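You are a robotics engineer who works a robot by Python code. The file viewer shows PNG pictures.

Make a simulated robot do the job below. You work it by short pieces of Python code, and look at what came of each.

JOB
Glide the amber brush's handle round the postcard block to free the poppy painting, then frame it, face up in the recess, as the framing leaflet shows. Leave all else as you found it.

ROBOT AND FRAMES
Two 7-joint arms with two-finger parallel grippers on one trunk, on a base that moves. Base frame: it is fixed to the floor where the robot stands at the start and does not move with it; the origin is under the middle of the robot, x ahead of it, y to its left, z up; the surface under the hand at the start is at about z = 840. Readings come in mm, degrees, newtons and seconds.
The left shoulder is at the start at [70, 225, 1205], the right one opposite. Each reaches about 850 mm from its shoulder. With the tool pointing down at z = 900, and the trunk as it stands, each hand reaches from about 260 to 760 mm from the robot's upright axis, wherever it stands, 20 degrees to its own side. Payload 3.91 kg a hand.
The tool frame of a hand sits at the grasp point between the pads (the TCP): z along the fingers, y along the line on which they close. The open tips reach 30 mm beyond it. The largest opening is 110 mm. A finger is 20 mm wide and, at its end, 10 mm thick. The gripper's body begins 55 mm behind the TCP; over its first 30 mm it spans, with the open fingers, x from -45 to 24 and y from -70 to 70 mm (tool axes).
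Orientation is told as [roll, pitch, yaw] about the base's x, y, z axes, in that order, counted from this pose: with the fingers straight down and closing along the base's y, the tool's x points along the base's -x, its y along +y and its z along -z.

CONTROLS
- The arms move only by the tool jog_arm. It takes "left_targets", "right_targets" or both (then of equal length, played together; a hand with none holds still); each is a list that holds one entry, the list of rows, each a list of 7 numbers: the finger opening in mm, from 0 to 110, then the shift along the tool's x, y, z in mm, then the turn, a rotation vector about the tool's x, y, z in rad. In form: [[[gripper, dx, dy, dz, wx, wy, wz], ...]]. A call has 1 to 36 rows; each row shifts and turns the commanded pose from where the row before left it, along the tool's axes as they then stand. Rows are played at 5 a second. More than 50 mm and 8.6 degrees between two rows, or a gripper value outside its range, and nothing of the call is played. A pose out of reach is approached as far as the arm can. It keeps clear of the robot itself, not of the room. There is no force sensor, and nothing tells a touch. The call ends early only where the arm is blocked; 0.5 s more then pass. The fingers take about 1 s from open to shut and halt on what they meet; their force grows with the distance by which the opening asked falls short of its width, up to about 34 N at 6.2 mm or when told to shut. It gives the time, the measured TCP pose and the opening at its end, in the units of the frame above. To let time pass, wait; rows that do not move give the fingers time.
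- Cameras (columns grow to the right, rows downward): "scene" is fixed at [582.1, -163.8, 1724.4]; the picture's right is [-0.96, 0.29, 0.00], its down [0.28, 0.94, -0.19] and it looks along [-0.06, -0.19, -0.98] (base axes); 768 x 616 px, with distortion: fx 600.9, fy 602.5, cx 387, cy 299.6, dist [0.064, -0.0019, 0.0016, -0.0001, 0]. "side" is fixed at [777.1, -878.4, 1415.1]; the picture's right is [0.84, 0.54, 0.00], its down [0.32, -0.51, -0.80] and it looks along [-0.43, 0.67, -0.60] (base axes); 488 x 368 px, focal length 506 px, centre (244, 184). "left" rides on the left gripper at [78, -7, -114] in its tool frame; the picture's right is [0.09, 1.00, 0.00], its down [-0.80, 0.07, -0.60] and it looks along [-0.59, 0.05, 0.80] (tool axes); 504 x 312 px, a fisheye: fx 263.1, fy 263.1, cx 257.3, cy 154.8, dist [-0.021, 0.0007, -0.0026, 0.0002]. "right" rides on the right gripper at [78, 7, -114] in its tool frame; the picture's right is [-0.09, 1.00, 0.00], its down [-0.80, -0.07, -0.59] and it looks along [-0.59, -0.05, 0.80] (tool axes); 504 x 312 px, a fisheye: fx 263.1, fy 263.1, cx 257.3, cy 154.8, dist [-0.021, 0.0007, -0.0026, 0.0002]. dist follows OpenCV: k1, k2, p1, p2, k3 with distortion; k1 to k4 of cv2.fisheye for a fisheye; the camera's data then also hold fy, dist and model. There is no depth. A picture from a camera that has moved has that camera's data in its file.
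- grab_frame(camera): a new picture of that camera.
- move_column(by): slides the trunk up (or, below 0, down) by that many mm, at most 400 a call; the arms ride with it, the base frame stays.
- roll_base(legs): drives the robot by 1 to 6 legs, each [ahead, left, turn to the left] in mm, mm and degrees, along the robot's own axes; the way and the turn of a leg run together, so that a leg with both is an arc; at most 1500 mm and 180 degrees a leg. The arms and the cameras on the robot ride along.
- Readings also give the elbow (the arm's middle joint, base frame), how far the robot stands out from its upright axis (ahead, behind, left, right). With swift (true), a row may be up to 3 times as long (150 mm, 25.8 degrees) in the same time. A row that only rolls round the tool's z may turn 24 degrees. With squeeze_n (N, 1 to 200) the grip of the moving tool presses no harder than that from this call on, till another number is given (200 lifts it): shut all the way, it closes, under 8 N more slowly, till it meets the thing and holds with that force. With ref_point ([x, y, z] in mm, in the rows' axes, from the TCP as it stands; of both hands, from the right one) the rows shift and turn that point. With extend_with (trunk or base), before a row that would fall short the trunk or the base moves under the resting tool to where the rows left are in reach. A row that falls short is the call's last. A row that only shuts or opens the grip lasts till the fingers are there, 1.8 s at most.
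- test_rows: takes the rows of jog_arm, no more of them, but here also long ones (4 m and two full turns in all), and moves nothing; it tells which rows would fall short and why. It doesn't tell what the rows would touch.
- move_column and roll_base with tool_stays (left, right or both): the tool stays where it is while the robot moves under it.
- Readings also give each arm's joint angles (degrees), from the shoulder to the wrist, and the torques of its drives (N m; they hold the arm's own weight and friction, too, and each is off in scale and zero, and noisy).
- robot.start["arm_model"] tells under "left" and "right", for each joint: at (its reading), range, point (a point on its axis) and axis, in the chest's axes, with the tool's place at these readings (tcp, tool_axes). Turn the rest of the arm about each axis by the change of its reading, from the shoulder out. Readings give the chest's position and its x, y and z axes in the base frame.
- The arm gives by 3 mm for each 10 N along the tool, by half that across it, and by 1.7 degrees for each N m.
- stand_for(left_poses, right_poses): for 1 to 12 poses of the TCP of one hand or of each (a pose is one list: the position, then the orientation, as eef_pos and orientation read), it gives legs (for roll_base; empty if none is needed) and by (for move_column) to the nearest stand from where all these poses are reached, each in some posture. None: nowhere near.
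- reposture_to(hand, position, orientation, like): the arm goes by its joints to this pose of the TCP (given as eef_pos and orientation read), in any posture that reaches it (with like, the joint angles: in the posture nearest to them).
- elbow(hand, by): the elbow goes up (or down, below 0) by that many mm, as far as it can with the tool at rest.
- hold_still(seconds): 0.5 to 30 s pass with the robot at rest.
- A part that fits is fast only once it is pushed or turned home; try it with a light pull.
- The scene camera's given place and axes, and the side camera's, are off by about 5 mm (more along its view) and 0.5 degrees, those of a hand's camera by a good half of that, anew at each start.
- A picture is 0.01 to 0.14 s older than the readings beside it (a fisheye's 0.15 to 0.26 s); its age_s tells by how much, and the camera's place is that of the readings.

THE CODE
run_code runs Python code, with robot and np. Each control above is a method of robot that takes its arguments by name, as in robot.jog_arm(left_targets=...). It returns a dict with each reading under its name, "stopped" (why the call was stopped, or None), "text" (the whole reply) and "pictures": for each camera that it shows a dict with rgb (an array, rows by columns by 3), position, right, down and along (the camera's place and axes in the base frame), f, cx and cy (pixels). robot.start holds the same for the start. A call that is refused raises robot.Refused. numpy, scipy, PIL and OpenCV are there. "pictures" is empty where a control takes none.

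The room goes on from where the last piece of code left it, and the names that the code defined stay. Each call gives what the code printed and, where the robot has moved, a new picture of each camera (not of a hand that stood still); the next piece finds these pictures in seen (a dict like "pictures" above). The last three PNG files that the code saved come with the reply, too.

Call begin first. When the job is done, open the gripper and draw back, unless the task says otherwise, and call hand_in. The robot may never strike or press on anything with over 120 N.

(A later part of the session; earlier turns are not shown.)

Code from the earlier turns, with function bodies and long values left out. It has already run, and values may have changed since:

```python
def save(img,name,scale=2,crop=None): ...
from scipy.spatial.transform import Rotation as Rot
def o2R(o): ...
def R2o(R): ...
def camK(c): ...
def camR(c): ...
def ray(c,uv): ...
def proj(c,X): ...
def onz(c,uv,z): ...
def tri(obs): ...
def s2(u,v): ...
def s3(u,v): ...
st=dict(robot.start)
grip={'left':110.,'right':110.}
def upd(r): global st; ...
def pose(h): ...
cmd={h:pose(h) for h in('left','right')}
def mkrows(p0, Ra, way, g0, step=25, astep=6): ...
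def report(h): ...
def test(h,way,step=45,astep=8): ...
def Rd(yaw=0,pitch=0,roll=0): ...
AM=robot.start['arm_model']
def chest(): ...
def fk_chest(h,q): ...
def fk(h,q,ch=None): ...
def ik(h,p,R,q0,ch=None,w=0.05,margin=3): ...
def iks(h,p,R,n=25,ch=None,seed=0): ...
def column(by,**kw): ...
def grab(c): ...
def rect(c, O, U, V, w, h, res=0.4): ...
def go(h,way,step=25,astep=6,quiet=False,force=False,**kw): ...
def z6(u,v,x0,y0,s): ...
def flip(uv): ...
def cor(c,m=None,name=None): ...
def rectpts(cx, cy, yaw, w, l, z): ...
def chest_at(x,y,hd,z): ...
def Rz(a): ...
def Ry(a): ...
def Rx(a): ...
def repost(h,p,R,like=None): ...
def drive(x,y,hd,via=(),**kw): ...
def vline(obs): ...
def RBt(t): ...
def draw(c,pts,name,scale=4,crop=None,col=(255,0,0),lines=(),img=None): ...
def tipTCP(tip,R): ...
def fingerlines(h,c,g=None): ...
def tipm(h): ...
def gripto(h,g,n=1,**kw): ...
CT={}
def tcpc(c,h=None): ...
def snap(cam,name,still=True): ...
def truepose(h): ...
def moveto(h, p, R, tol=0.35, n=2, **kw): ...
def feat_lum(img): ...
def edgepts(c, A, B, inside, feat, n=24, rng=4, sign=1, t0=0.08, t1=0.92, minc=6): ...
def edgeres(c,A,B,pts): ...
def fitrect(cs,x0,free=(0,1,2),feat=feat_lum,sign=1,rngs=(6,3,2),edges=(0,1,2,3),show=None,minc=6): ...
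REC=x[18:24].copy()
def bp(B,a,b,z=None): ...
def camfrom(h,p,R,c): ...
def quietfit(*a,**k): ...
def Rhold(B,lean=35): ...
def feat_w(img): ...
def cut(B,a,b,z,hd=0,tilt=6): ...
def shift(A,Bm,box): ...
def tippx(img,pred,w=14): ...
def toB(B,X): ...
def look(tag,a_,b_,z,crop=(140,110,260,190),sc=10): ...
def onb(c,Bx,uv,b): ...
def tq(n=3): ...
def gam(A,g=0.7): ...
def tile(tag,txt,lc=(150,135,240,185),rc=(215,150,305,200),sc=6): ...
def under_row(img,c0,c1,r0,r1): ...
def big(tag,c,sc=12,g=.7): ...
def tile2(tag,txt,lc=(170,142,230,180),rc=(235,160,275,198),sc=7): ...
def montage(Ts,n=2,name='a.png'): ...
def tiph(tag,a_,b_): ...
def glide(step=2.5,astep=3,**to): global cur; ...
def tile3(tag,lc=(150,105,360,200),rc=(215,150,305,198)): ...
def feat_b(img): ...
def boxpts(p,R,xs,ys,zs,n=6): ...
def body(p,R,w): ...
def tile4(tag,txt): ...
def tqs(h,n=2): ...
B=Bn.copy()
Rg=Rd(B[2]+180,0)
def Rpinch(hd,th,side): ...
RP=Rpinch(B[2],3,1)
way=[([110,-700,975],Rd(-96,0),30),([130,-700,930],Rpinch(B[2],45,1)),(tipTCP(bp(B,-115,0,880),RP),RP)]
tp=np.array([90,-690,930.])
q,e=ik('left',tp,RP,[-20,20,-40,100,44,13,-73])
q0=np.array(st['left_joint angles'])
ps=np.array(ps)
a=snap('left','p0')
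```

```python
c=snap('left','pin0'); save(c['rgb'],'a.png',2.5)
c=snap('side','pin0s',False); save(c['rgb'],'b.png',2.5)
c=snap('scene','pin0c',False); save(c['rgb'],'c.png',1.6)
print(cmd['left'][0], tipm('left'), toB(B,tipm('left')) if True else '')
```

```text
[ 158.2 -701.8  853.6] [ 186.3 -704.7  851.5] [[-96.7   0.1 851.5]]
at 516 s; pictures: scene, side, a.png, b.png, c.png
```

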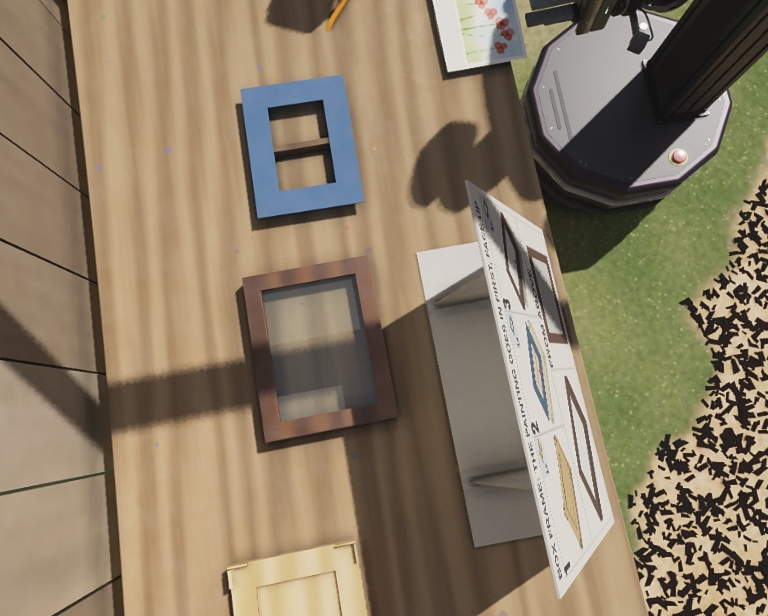

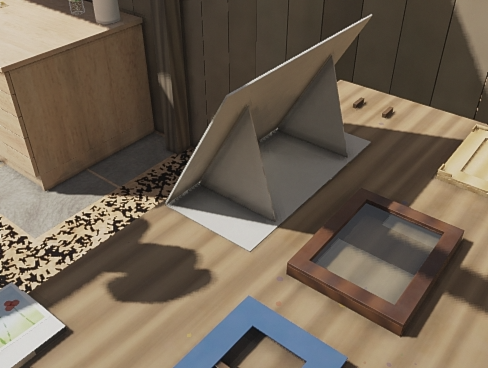

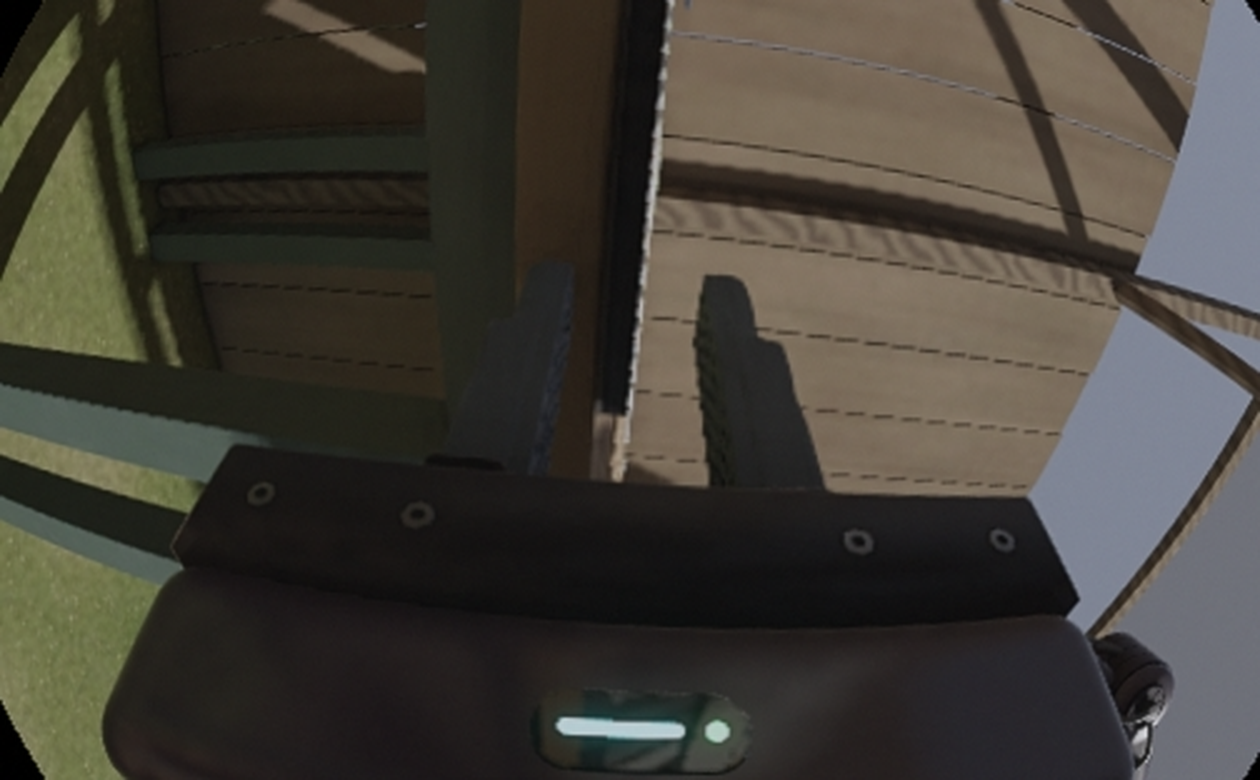

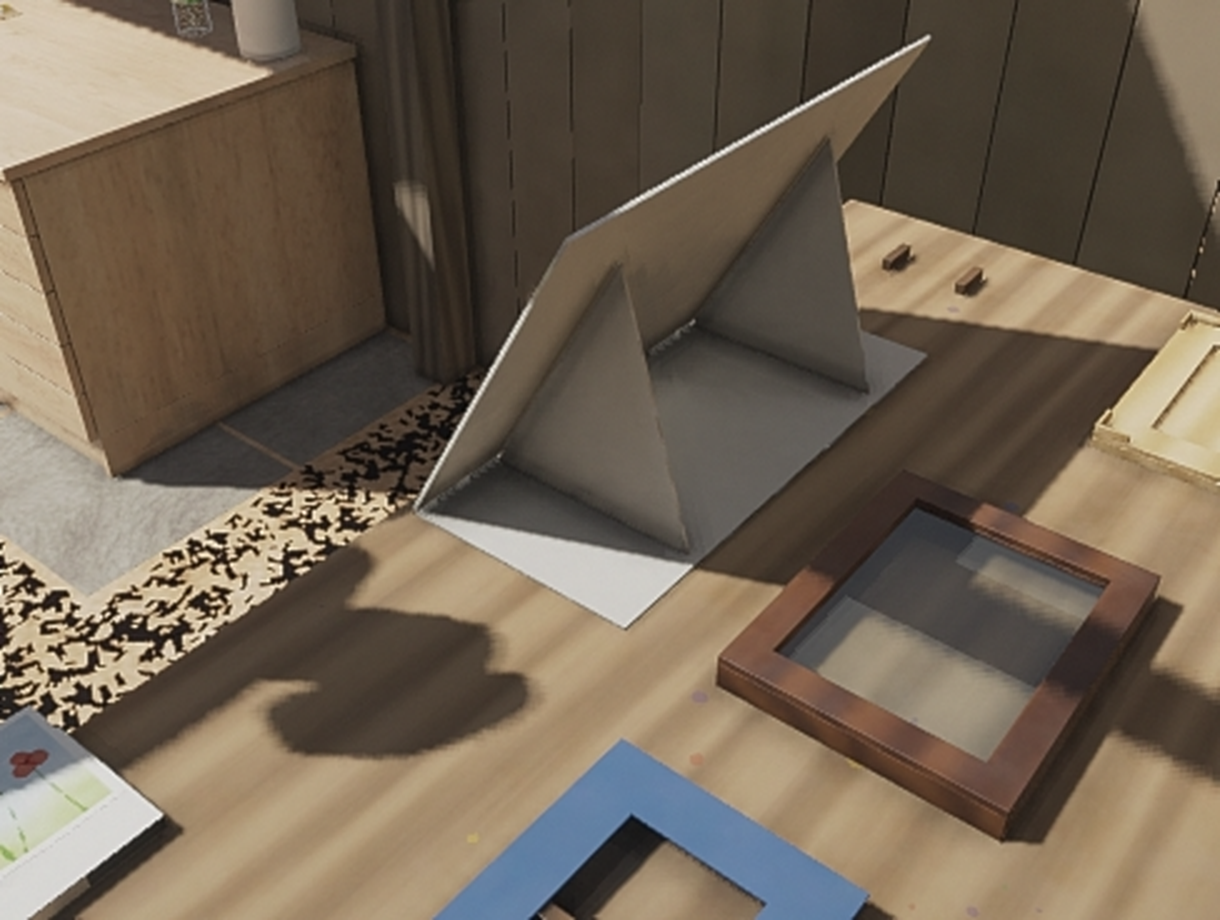

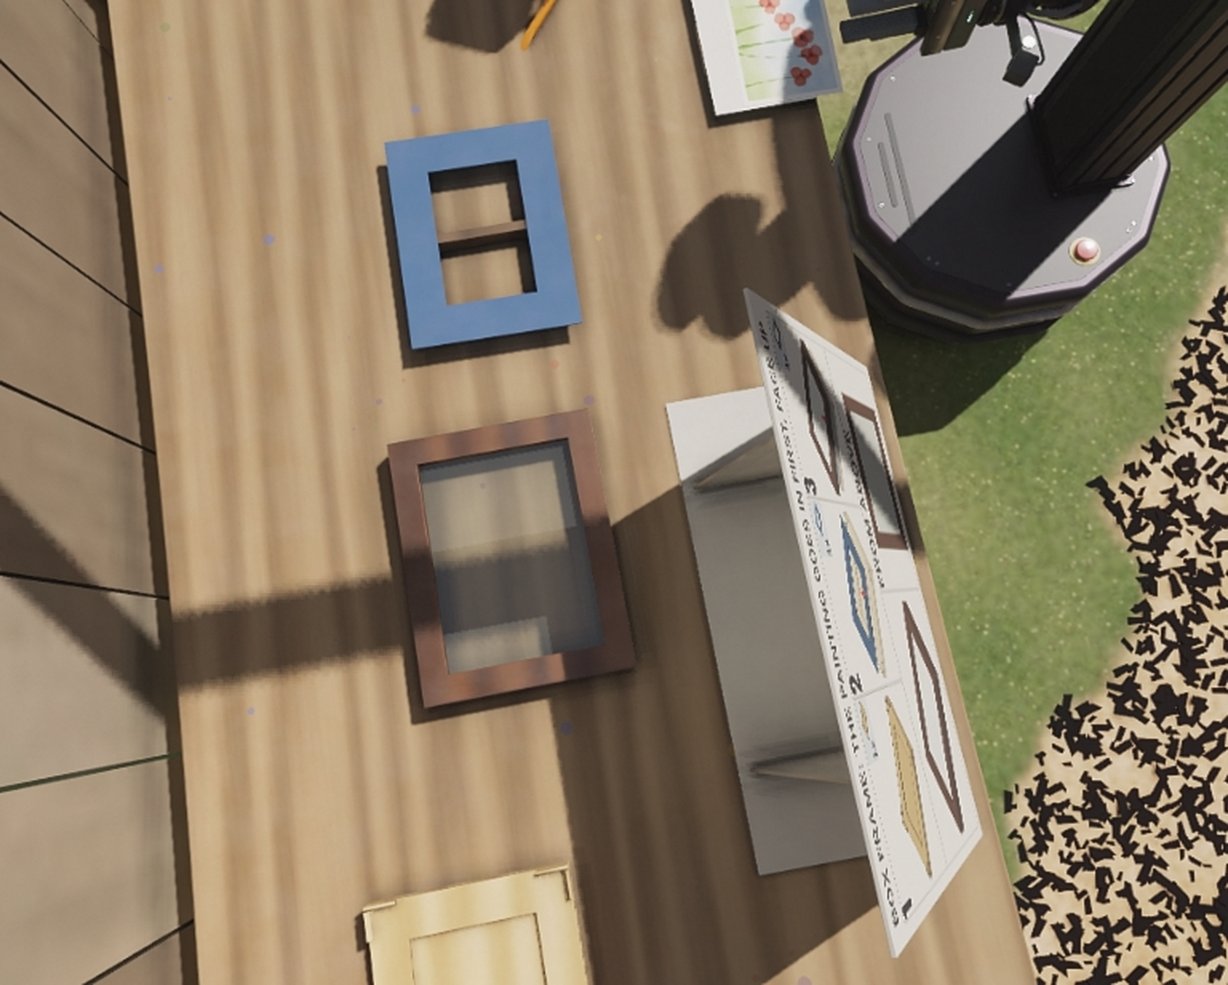

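```python
go('left',[(tipTCP(bp(B,-75,0,852),RP),RP,30,8),(tipTCP(bp(B,-60,0,852),RP),RP,30,4)])
c=snap('left','pin1'); save(gam(c['rgb'],.7),'a.png',4,(150,40,360,230))
c=snap('scene','pin1c',False); save(c['rgb'],'c.png',5,(400,0,620,110))
print(toB(B,tipm('left')))
```

```text
left pos [ 193.1 -706.8  852.5] ori [ 86.9   0.1 -95.9] open 29.8 | cmd [ 193.  -705.5  853.6] [ 87.    0.  -95.9] | J [-18.6, 14.4, -40.5, 90.8, 44.8, 14.5, -75.6] t 517.7 stopped None
[[-59.9  -1.3 851.1]]
at 518 s; pictures: scene, left, side, a.png, c.png
```

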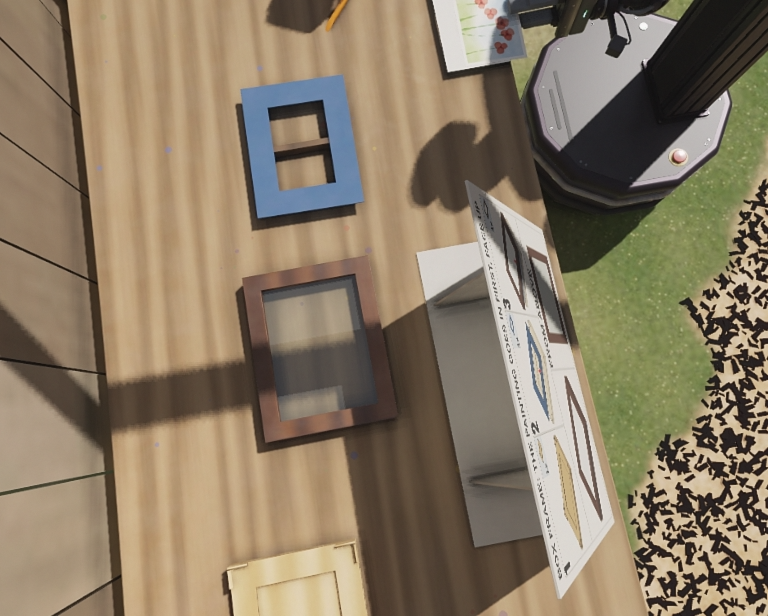

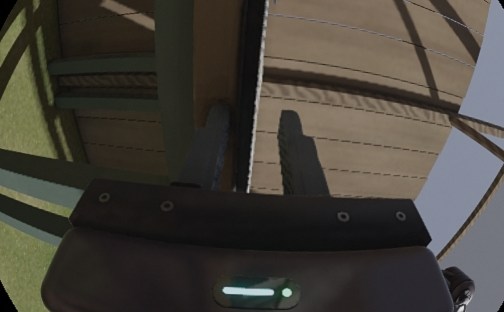

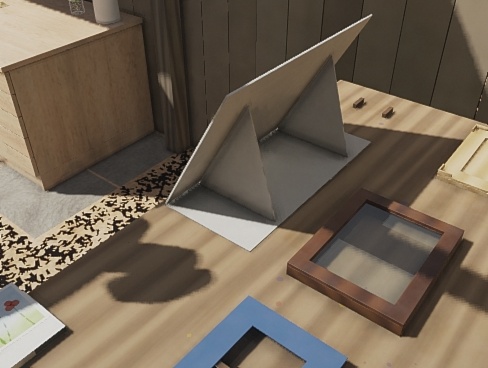

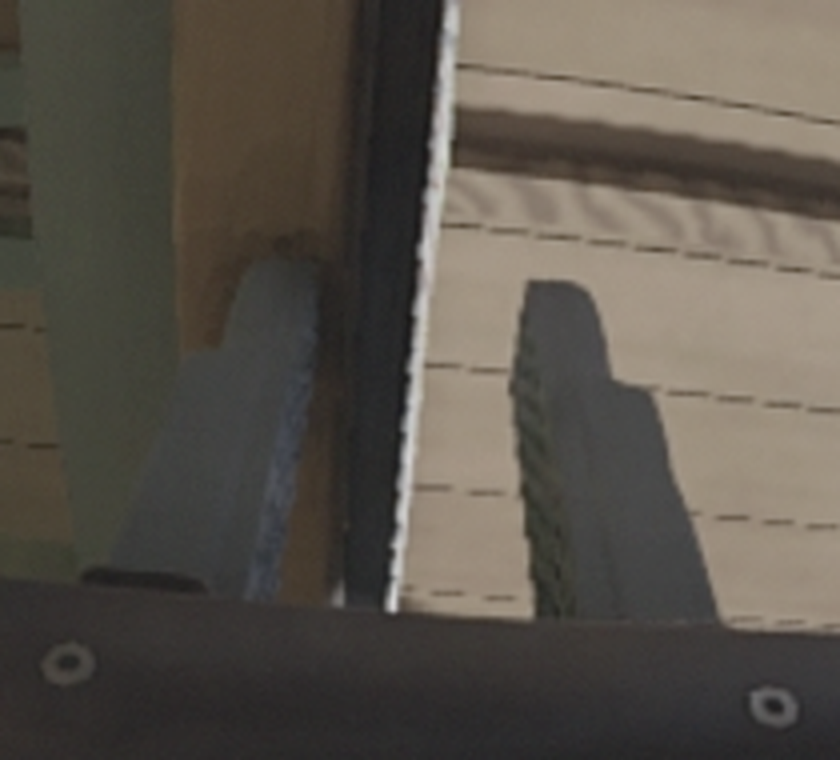

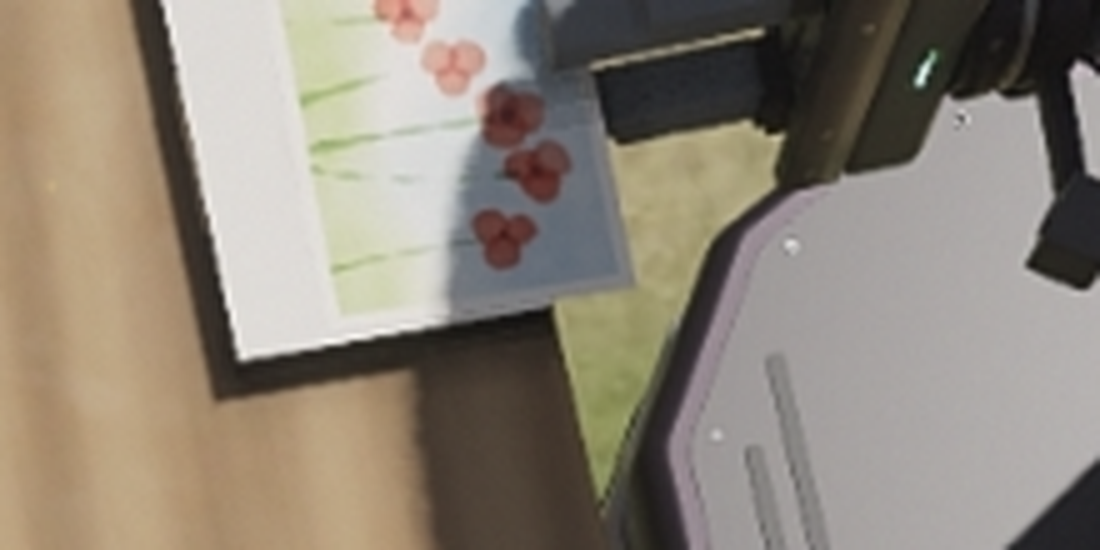

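```python
r=upd(robot.jog_arm(left_targets=[[[float(g),0,0,0,0,0,0] for g in (22,14,8)]],squeeze_n=15)); grip['left']=8.
c=snap('left','pin2'); a=gam(c['rgb'],.7)[40:230,150:360]
gripto('left',0,2,squeeze_n=15)
c=snap('left','pin3'); b=gam(c['rgb'],.7)[40:230,150:360]
save(np.hstack([a,b]),'a.png',3.5)
print(st['left_opening'])
```

```text
left opening 1.5
1.5
at 523 s; pictures: scene, left, side, a.png
```

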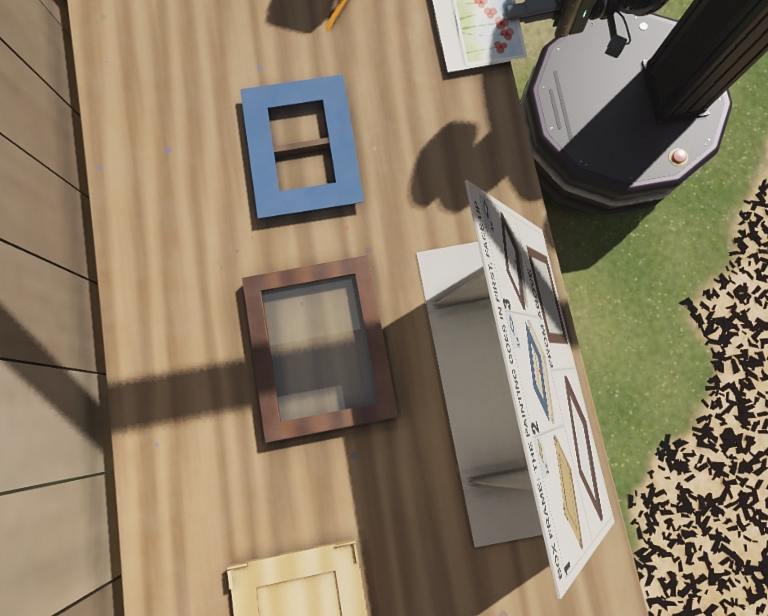

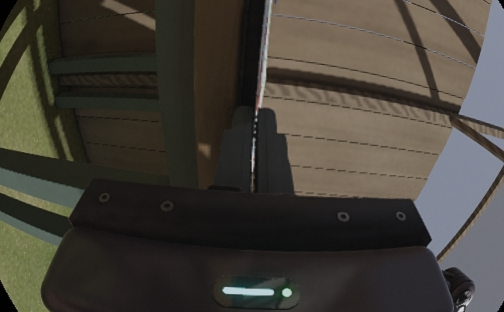

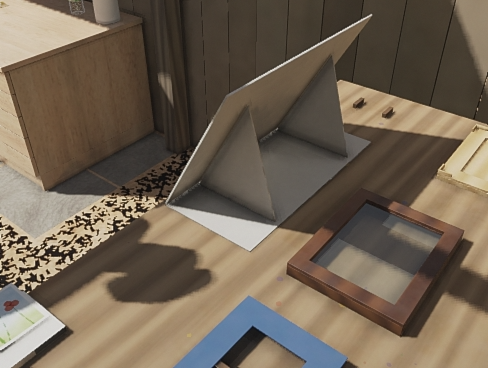

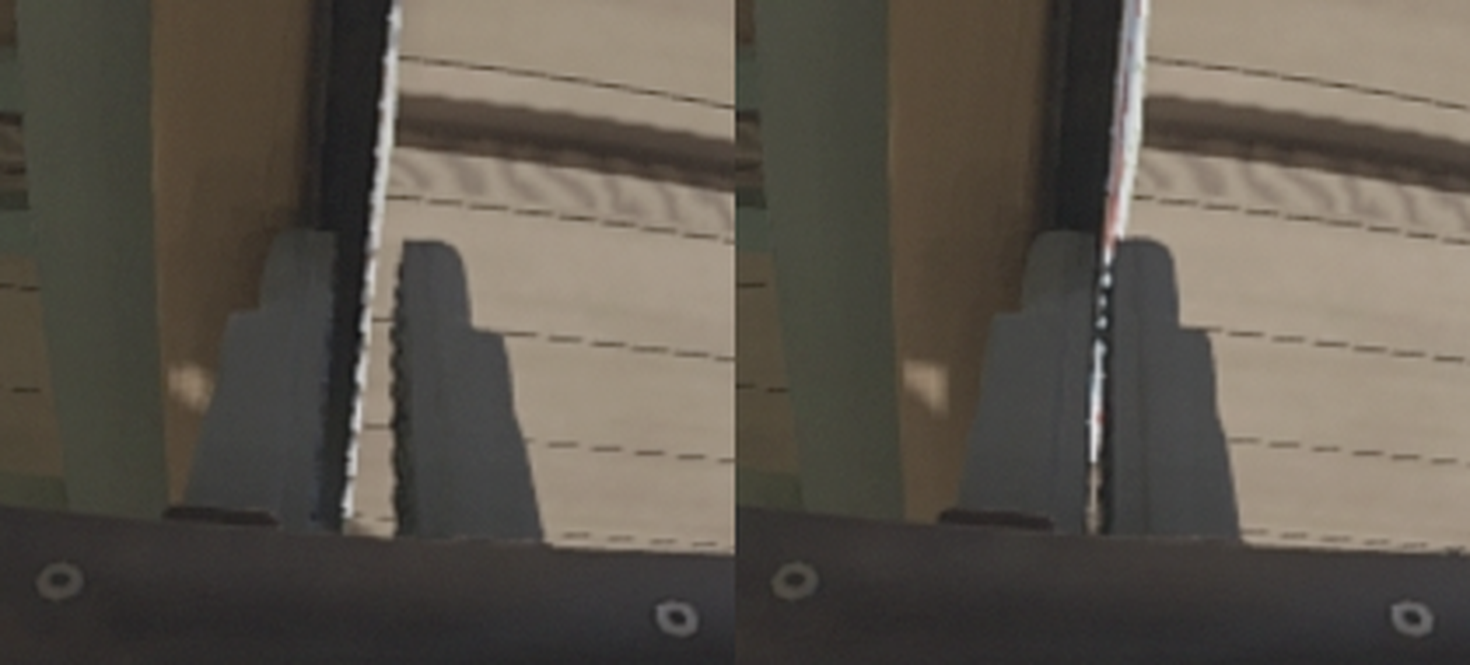

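```python
p,R=cmd['left']
go('left',[(p+[0,0,8],R,0,2),(p+[0,0,40],R,0,6)])
c=snap('left','pin4'); save(gam(c['rgb'],.7),'a.png',2.5)
c=snap('scene','pin4c',False); save(c['rgb'],'c.png',5,(400,0,620,110))
c=snap('side','pin4s',False); save(c['rgb'],'b.png',6,(0,230,130,368))
```

```text
left pos [ 193.3 -705.8  892.6] ori [ 87.1   0.1 -96. ] open 1.5 | cmd [ 193.  -705.5  893.6] [ 87.    0.  -95.9] | J [-20.4, 17.2, -41.0, 99.9, 45.1, 9.8, -79.2] t 525.4 stopped None
at 526 s; pictures: scene, left, side, a.png, c.png, b.png
```

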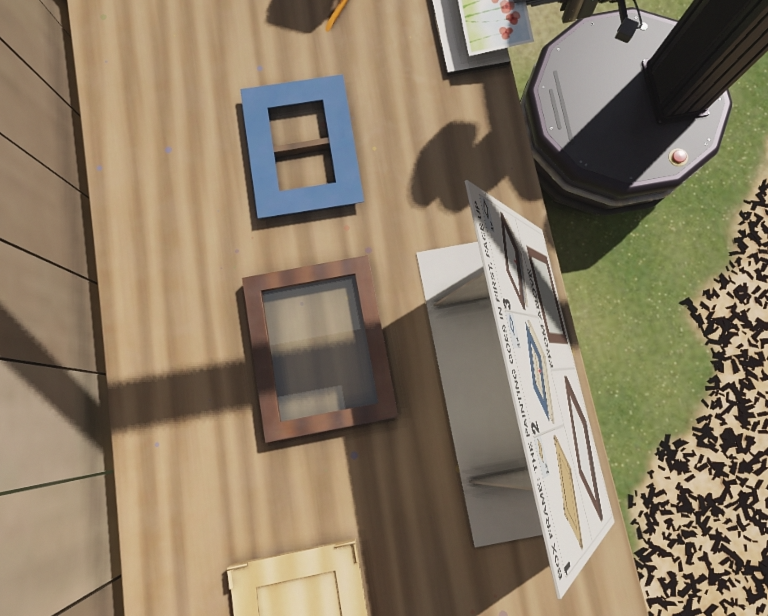

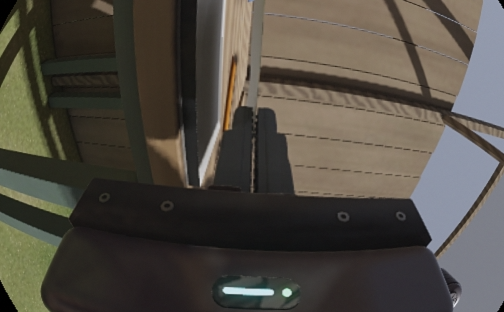

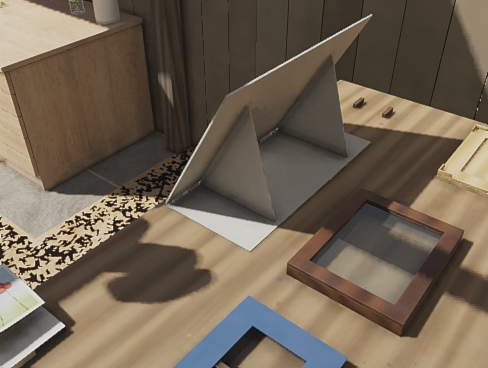

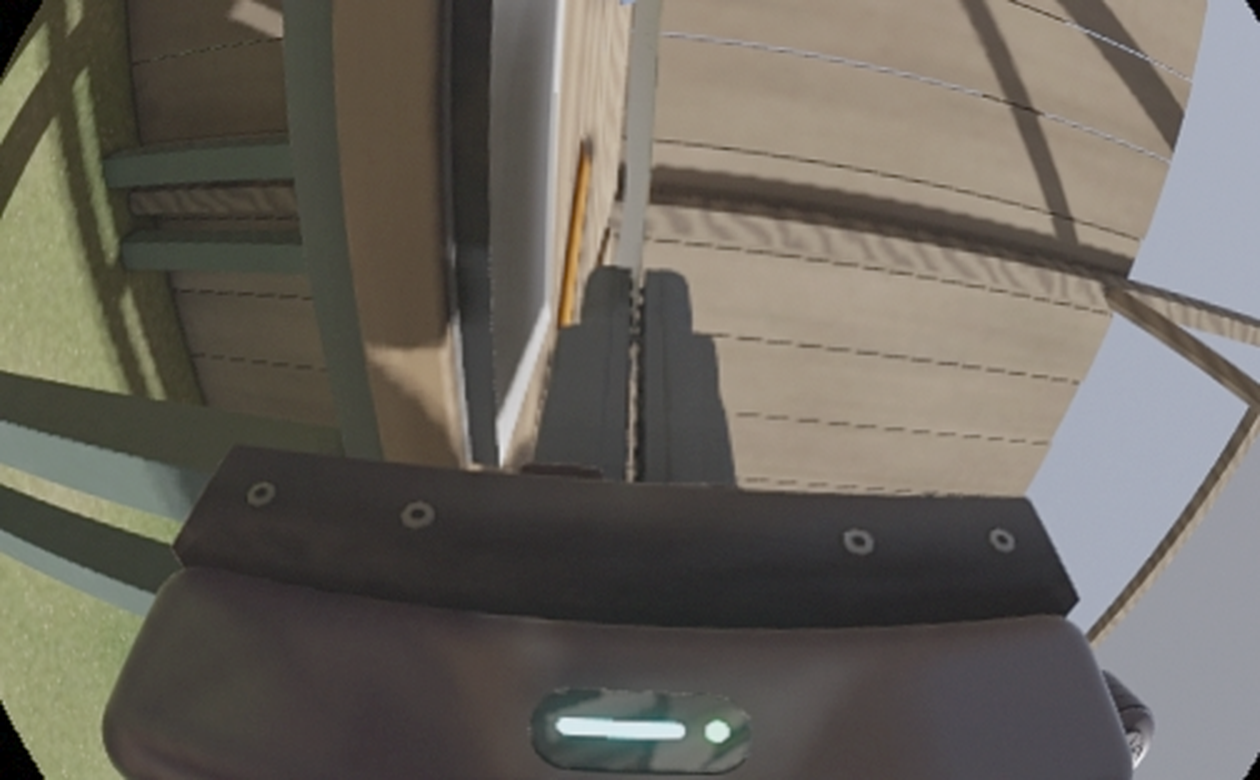

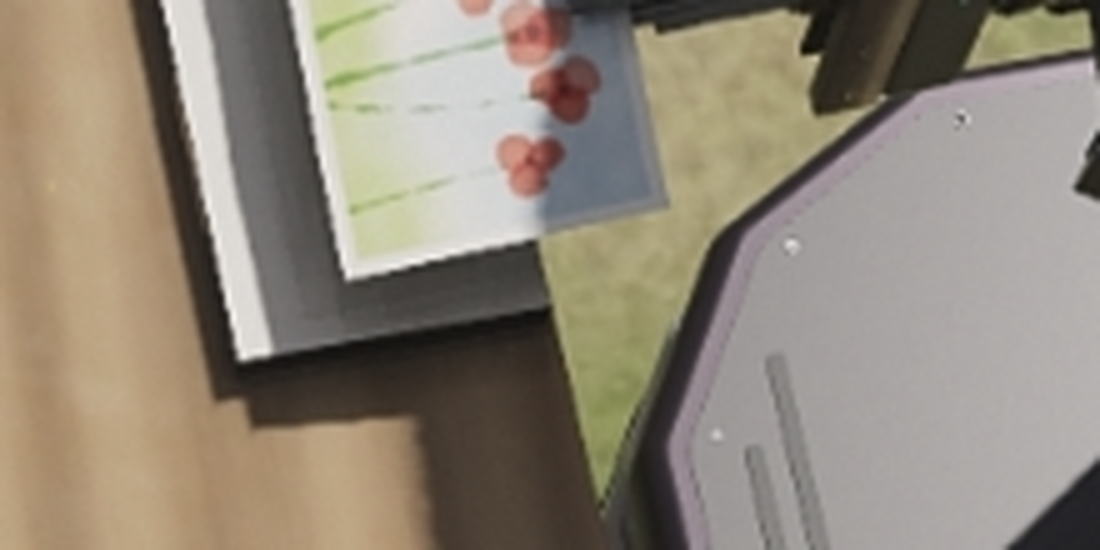

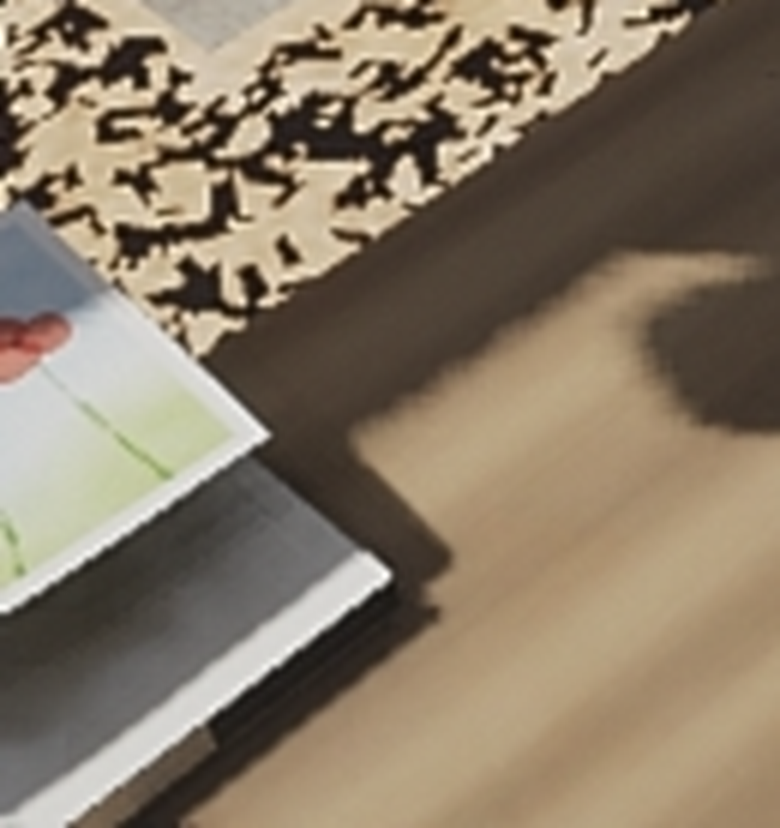

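```python
PINCH=dict(overlap=18.0,B=B.copy())
p,R=cmd['left']
go('left',[(p+[0,0,60],R,0,15)])
column(120)
p,R=cmd['left']
print(p, cmd['right'][0])
test('left',[(np.r_[p[:2],1200],Rpinch(-6,12,1))])
p2,R2=cmd['right']
test('right',[(np.r_[p2[:2],1220],R2)])
print(st['left_joint angles'],st['left_elbow'],st['right_elbow'])
```

```text
left pos [ 190.4 -705.4  953.5] ori [ 87.1   0.1 -96. ] open 1.5 | cmd [ 193.  -705.5  953.6] [ 87.    0.  -95.9] | J [-22.1, 20.0, -41.5, 112.3, 45.8, 2.7, -85.4] t 527.1 stopped None
col [-254.4, -774.1, 1418.6] None [-913.0, 27.0]
[ 193.2 -707.  1074.4] [  212.5 -1015.   1116.3]
3 left hand would fall short: row 3 (row 3: the arm would meet the robot's body; short by 10.0 mm and 1.0 degrees; another posture of the arm reaches the last pose; with extend_with the robot looks for a place from which the rows are in reach)
3 every row is in reach
[-21.9, 20.2, -41.7, 112.0, 46.0, 2.8, -85.0] [-246.0, -455.7, 1145.4] [10.3, -1201.8, 1467.4]
at 529 s; pictures: scene, right, left, side
```

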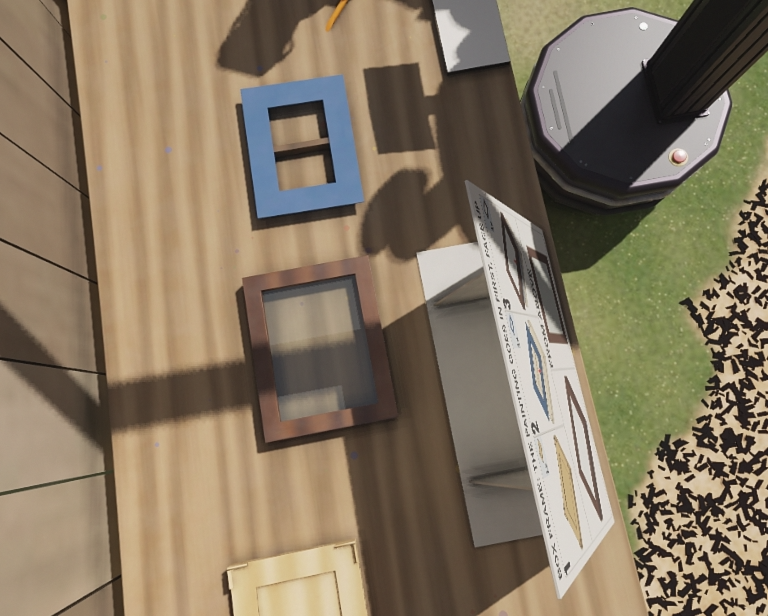

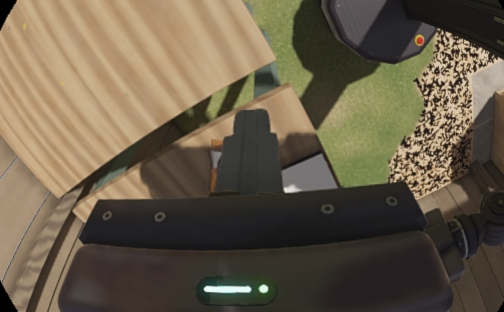

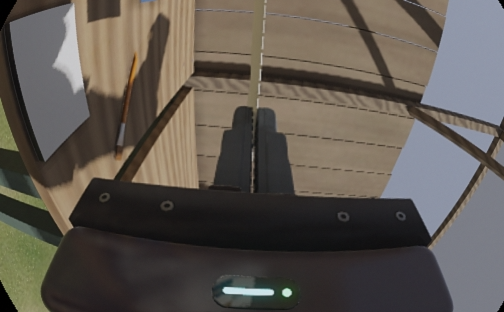

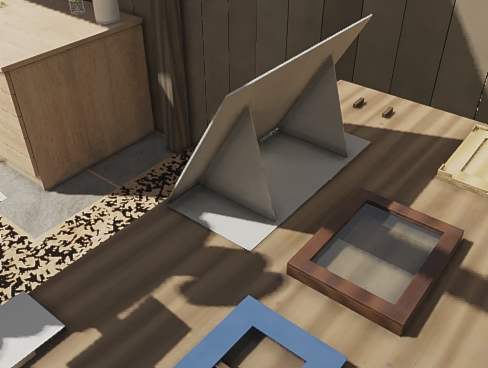

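```python
def rel(a,b,z,base=None):
    x,y,hd=base if base is not None else st['robot x, y, heading']
    v=Rz(hd)@np.array([a,b,0.]); return np.array([x+v[0],y+v[1],z])
def simpath(h,way,q=None,ch=None,n=6,start=None):
    q=np.array(st[h+'_joint angles'] if q is None else q,float); p0,R0_=start or cmd[h]
    for w in way:
        p1,R1=w[:2]; rv=Rot.from_matrix(R0_.T@R1).as_rotvec()
        for s in np.linspace(0,1,n+1)[1:]:
            q,e=ik(h,p0+(p1-p0)*s,R0_@Rot.from_rotvec(rv*s).as_matrix(),q,ch)
        print(np.round(p1),np.round(q),round(e,1),'elbow',np.round(fk(h,q,ch)[2][3]))
        p0,R0_=p1,R1
    return q
way=[(rel(560,200,1100),Rpinch(-6,15,1)),(rel(560,200,1190),Rpinch(-6,20,1))]
simpath('left',way); test('left',way)
print(AM['left']['range'])
```

```text
[ 318. -638. 1100.] [ -7.  26. -26. 111.  26. -26. -73.] 0.0 elbow [-165. -430. 1145.]
[ 318. -638. 1190.] [ -2.  27. -21. 123.  19. -48. -73.] 0.0 elbow [-141. -427. 1147.]
6 every row is in reach
[[-66.0, 170.0], [-23.0, 147.0], [-147.0, 147.0], [2.0, 144.0], [-84.0, 84.0], [-115.0, 115.0], [-172.0, 172.0]]
at 529 s; pictures: scene, side
```

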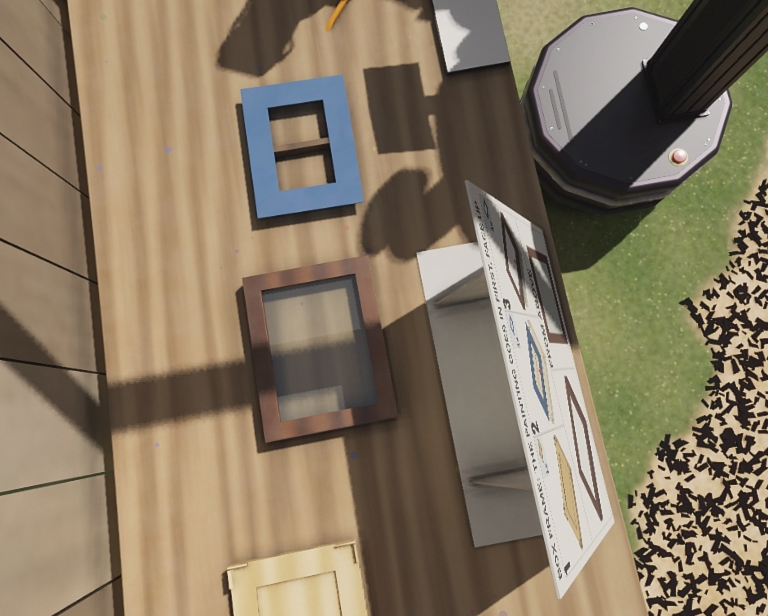

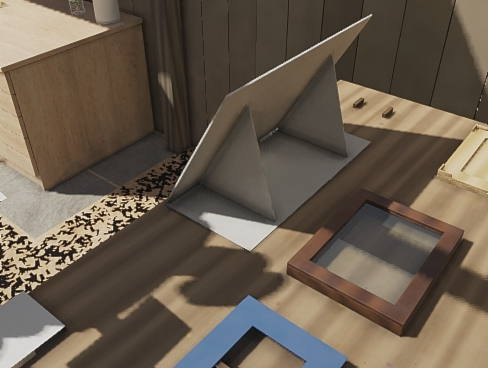

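```python
go('left',way,step=18,astep=4)
p2,R2=cmd['right']
go('right',[(np.r_[p2[:2],1230],R2)])
drive(0,-100,-6.2)
print(cmd['left'][0],cmd['right'][0],st['left_elbow'],st['right_elbow'],st['left_opening'])
```

```text
left pos [ 316.8 -638.3 1190. ] ori [ 70.   -0.3 -95.9] open 1.5 | cmd [ 317.6 -638.3 1190. ] [ 70.  -0. -96.] | J [-3.1, 28.5, -21.1, 124.6, 19.6, -48.2, -71.5] t 532.3 stopped None
right pos [  209.8 -1014.7  1229.8] ori [ 0.4 -0.4 60. ] open 0.5 | cmd [  212.5 -1015.   1230. ] [ 0.4 -0.5 60. ] | J [123.7, 36.9, -121.0, 101.5, -75.0, 24.2, 84.2] t 534.4 stopped None
base [4.7, -104.1, -6.9] stopped None chest [9.8, -102.1, 1417.4]
[ 580.8   30.6 1189.7] [ 472.4 -347.2 1230.2] [121.2, 244.2, 1150.9] [241.0, -525.8, 1549.8] 1.5
at 539 s; pictures: scene, right, left, side
```

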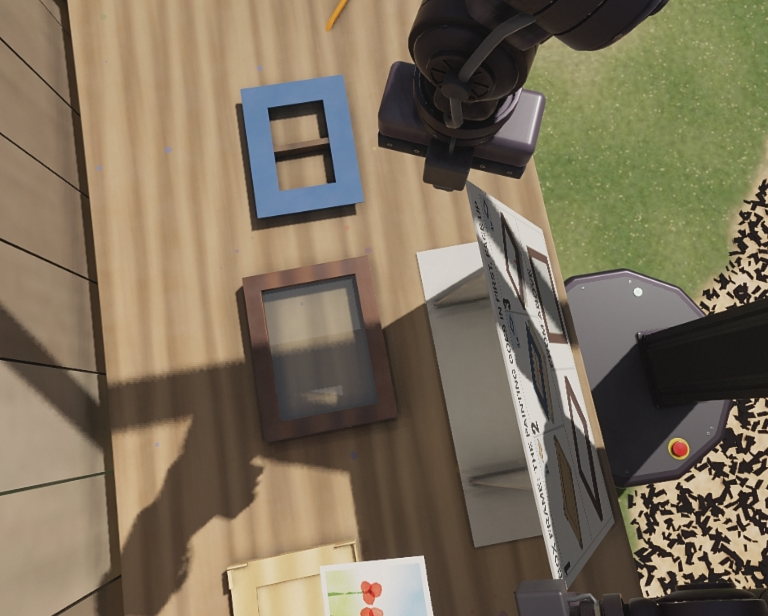

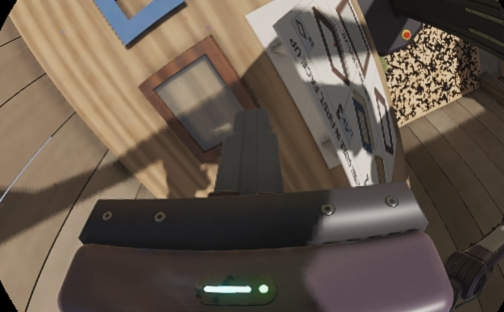

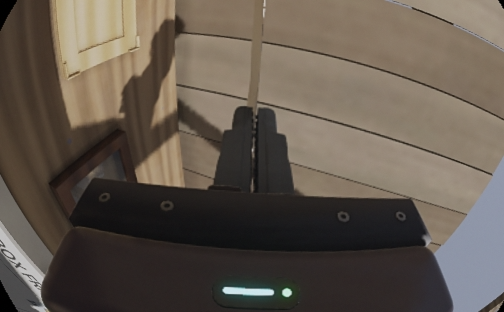

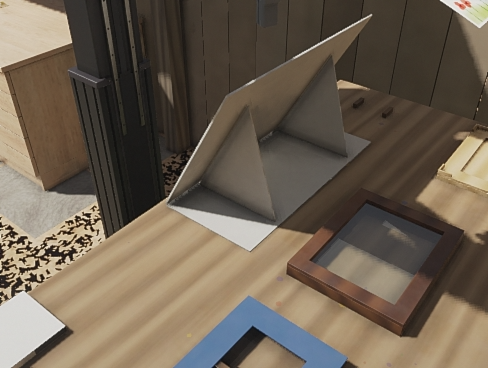

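```python
drive(140,-50,-6.9)
print(cmd['left'][0],cmd['right'][0],st['left_elbow'],st['right_elbow'],st['left_opening'])
RL=Rpinch(REC[2],28,1)
tip=bp(REC,-40,0,900)
x,y,hd=st['robot x, y, heading']
for cz in (1417,1360,1300):
    ch=(chest()[0]+[0,0,cz-chest()[0][2]],chest()[1])
    q=simpath('left',[(tipTCP(tip+[0,0,100],RL),RL),(tipTCP(tip,RL),RL),(tipTCP(tip-[0,0,30],RL),RL)],ch=ch,start=(cmd['left'][0]+[0,0,cz-1417],cmd['left'][1]))
    print(np.round(fk('left',q,ch)[2]).tolist())
```

```text
base [141.2, -51.3, -6.7] stopped None chest [144.7, -48.2, 1416.8]
[ 715.4   82.6 1190.2] [ 605.1 -293.2 1231.1] [256.1, 300.2, 1147.8] [373.7, -470.2, 1547.2] 1.5
[ 697.   90. 1014.] [ -8.  26. -27. 105.  22. -32. -69.] 0.0 elbow [ 230.  293. 1142.]
[697.  90. 914.] [ -5.  21. -30.  85.  22. -17. -66.] 0.0 elbow [ 239.  266. 1132.]
[697.  90. 884.] [ -4.  19. -31.  78.  23. -13. -65.] 0.0 elbow [ 246.  254. 1128.]
[[229.0, 101.0, 1417.0], [238.0, 170.0, 1416.0], [236.0, 199.0, 1331.0], [246.0, 254.0, 1128.0], [459.0, 119.0, 995.0], [530.0, 106.0, 973.0], [578.0, 101.0, 947.0]]
[ 697.   90. 1014.] [ -8.  27. -24. 114.  21. -41. -70.] 0.0 elbow [ 233.  302. 1089.]
[697.  90. 914.] [ -8.  24. -28.  97.  22. -26. -68.] 0.0 elbow [ 232.  283. 1081.]
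[697.  90. 884.] [ -7.  22. -29.  91.  22. -21. -67.] 0.0 elbow [ 235.  275. 1078.]
[[229.0, 101.0, 1360.0], [238.0, 170.0, 1359.0], [232.0, 205.0, 1277.0], [235.0, 275.0, 1078.0], [458.0, 123.0, 984.0], [530.0, 106.0, 973.0], [578.0, 101.0, 947.0]]
[ 697.   90. 1014.] [ -6.  28. -22. 122.  19. -50. -70.] 0.0 elbow [ 242.  304. 1031.]
[697.  90. 914.] [ -9.  26. -26. 108.  22. -35. -69.] 0.0 elbow [ 230.  296. 1026.]
[697.  90. 884.] [ -8.  25. -27. 103.  22. -30. -68.] 0.0 elbow [ 230.  290. 1024.]
[[229.0, 101.0, 1300.0], [238.0, 170.0, 1299.0], [231.0, 209.0, 1219.0], [230.0, 290.0, 1024.0], [458.0, 126.0, 973.0], [530.0, 106.0, 973.0], [578.0, 101.0, 947.0]]
at 541 s; pictures: scene, right, left, side
```

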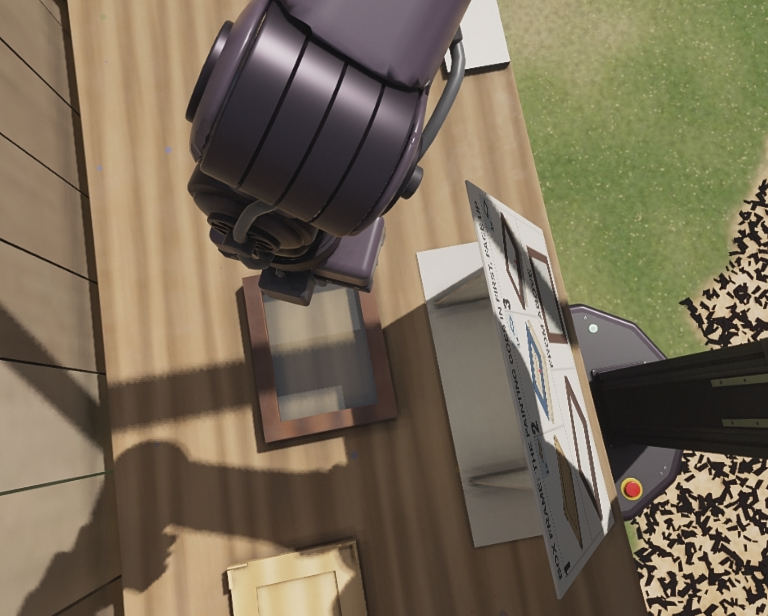

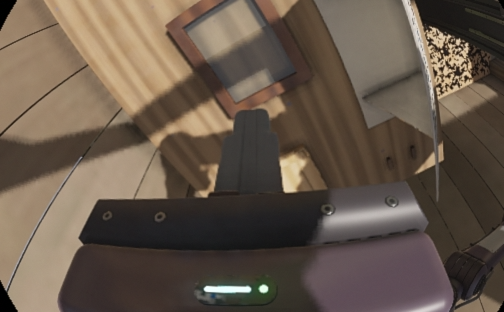

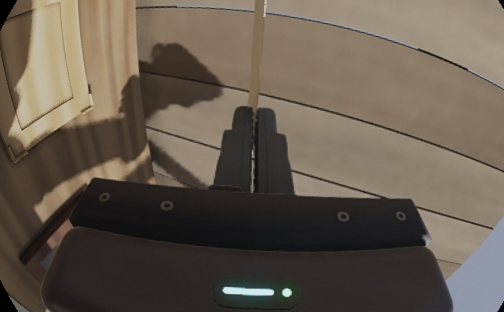

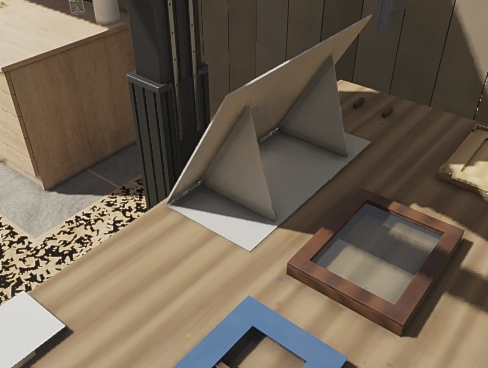

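```python
RL=Rpinch(REC[2],22,1)
p,R=cmd['left']
way=[(tipTCP(bp(REC,-25,40,1170),RL),RL),(tipTCP(bp(REC,-25,40,1050),RL),RL)]
go('left',way,step=18,astep=4)
print(np.round(fk('left',st['left_joint angles'])[2]).tolist())
column(-60)
way=[(tipTCP(bp(REC,-25,30,950),RL),RL),(tipTCP(bp(REC,-25,0,920),RL),RL)]
go('left',way,step=12,astep=4)
print(np.round(fk('left',st['left_joint angles'])[2]).tolist())
RR=Rd(84.7)
wr=[(bp(REC,10,-130,1100),RR,110),(bp(REC,10,-110,1040),RR,110)]
simpath('right',wr); test('right',wr)
```

```text
left pos [ 715.4  127.6 1060.3] ori [ 68.3   0.1 -95.3] open 1.5 | cmd [ 714.4  128.7 1061.2] [ 68.    0.  -95.3] | J [-11.8, 28.3, -17.7, 109.7, 16.2, -28.3, -66.5] t 543.8 stopped None
[[228.0, 100.0, 1417.0], [236.0, 170.0, 1417.0], [225.0, 214.0, 1339.0], [217.0, 309.0, 1152.0], [464.0, 168.0, 1126.0], [536.0, 147.0, 1132.0], [587.0, 142.0, 1112.0]]
col [143.7, -49.6, 1359.4] None [-853.0, 87.0]
left pos [710.7  84.7 932.2] ori [ 67.6   0.1 -95.3] open 1.5 | cmd [710.7  88.9 931.2] [ 68.    0.  -95.3] | J [-8.2, 20.9, -25.8, 97.0, 23.1, -20.0, -71.2] t 547.1 stopped None
[[228.0, 99.0, 1359.0], [237.0, 169.0, 1359.0], [229.0, 202.0, 1275.0], [226.0, 269.0, 1076.0], [460.0, 118.0, 1009.0], [533.0, 103.0, 1005.0], [584.0, 99.0, 984.0]]
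[ 761.  -46. 1100.] [ 107.  -20. -143.   44.  -50.   51.   75.] 19.9 elbow [ 465. -197. 1426.]
[ 763.  -26. 1040.] [  98.  -20. -137.   40.  -53.   41.   70.] 33.9 elbow [ 471. -197. 1384.]
9 right hand would fall short: row 7, 8, 9 (row 7: the arm would meet the robot's body; short by 31.0 mm and 3.0 degrees; no clear posture reaches the last pose from here; it does with the base 100.0 mm ahead and 0.0 to the left; it does with the tool turned by [-1.0, -15.0, 0.0] degrees about the base axes; with extend_with the robot looks for a place from which the rows are in reach)
at 547 s; pictures: scene, right, left, side
```

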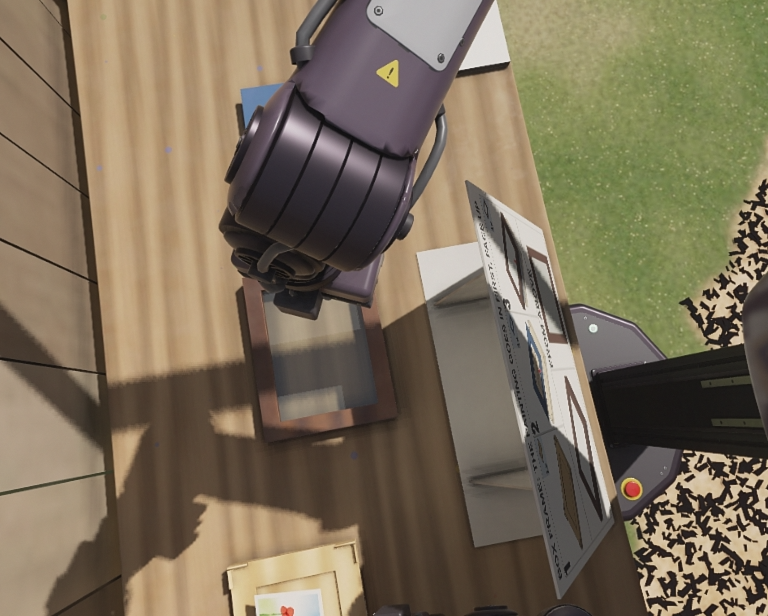

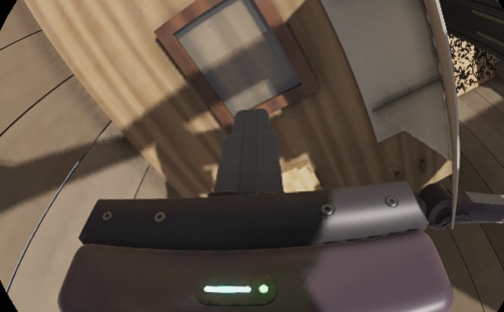

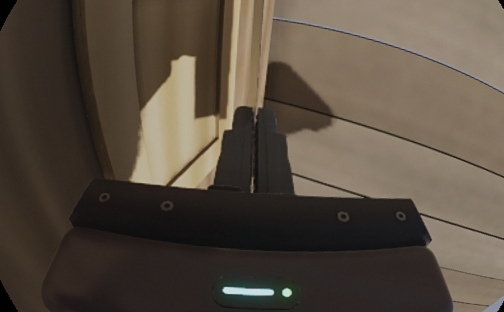

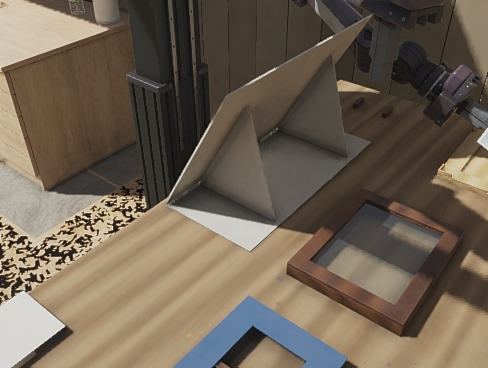

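```python
def lookat(h,C,T,off=24,yawhint=None):
    C=np.array(C,float); d=np.array(T,float)-C; d/=np.linalg.norm(d)
    hd=np.degrees(np.arctan2(d[1],d[0])) if yawhint is None else yawhint
    R=Rd(hd); v=R@np.array([-np.sin(np.radians(off)),0,np.cos(np.radians(off))])
    ax=np.cross(v,d); s=np.linalg.norm(ax); R=Rot.from_rotvec(ax/max(s,1e-9)*np.arctan2(s,v@d)).as_matrix()@R
    return C-R@CT[h][0],R
T=bp(REC,0,0,852)
for C in [(700,-130,1110),(720,-130,1100),(740,-140,1080)]:
    pr,Rr=lookat('right',C,T,yawhint=80); print(C,np.round(pr),np.round(R2o(Rr)))
    wr=[(np.r_[pr[0],pr[1]-100,1120],Rr,110),(pr,Rr,110)]
    q=simpath('right',wr); test('right',wr); print(np.round(fk('right',q)[2]).tolist())
```

```text
(700, -130, 1110) [ 735.  -28. 1024.] [ -4. -17.  79.]
[ 735. -128. 1120.] [ 107.   12. -118.   70.  -53.   27.   71.] 0.0 elbow [ 462. -356. 1438.]
[ 735.  -28. 1024.] [  94.   -6. -121.   54.  -48.   23.   75.] 0.0 elbow [ 483. -268. 1372.]
9 every row is in reach
[[191.0, -208.0, 1360.0], [183.0, -278.0, 1360.0], [272.0, -280.0, 1366.0], [483.0, -268.0, 1372.0], [678.0, -84.0, 1272.0], [712.0, -79.0, 1205.0], [719.0, -64.0, 1153.0]]
(720, -130, 1100) [ 748.  -25. 1015.] [ -1. -17.  80.]
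[ 748. -125. 1120.] [ 106.    8. -120.   62.  -54.   35.   67.] 0.0 elbow [ 469. -336. 1433.]
[ 748.  -25. 1015.] [  92.  -11. -124.   43.  -47.   32.   71.] 0.0 elbow [ 481. -242. 1356.]
10 every row is in reach
[[191.0, -208.0, 1360.0], [183.0, -278.0, 1360.0], [273.0, -272.0, 1362.0], [481.0, -242.0, 1356.0], [696.0, -80.0, 1260.0], [735.0, -80.0, 1196.0], [739.0, -64.0, 1143.0]]
(740, -140, 1080) [ 760.  -29. 1000.] [  3. -21.  81.]
[ 760. -129. 1120.] [ 104.    5. -123.   54.  -53.   43.   63.] 0.0 elbow [ 473. -324. 1424.]
[ 760.  -29. 1000.] [  87.  -15. -130.   31.  -43.   43.   69.] 0.0 elbow [ 477. -222. 1332.]
10 every row is in reach
[[191.0, -208.0, 1360.0], [183.0, -278.0, 1360.0], [272.0, -266.0, 1355.0], [477.0, -222.0, 1332.0], [712.0, -91.0, 1238.0], [758.0, -96.0, 1178.0], [758.0, -76.0, 1127.0]]
at 547 s; pictures: scene, side
```

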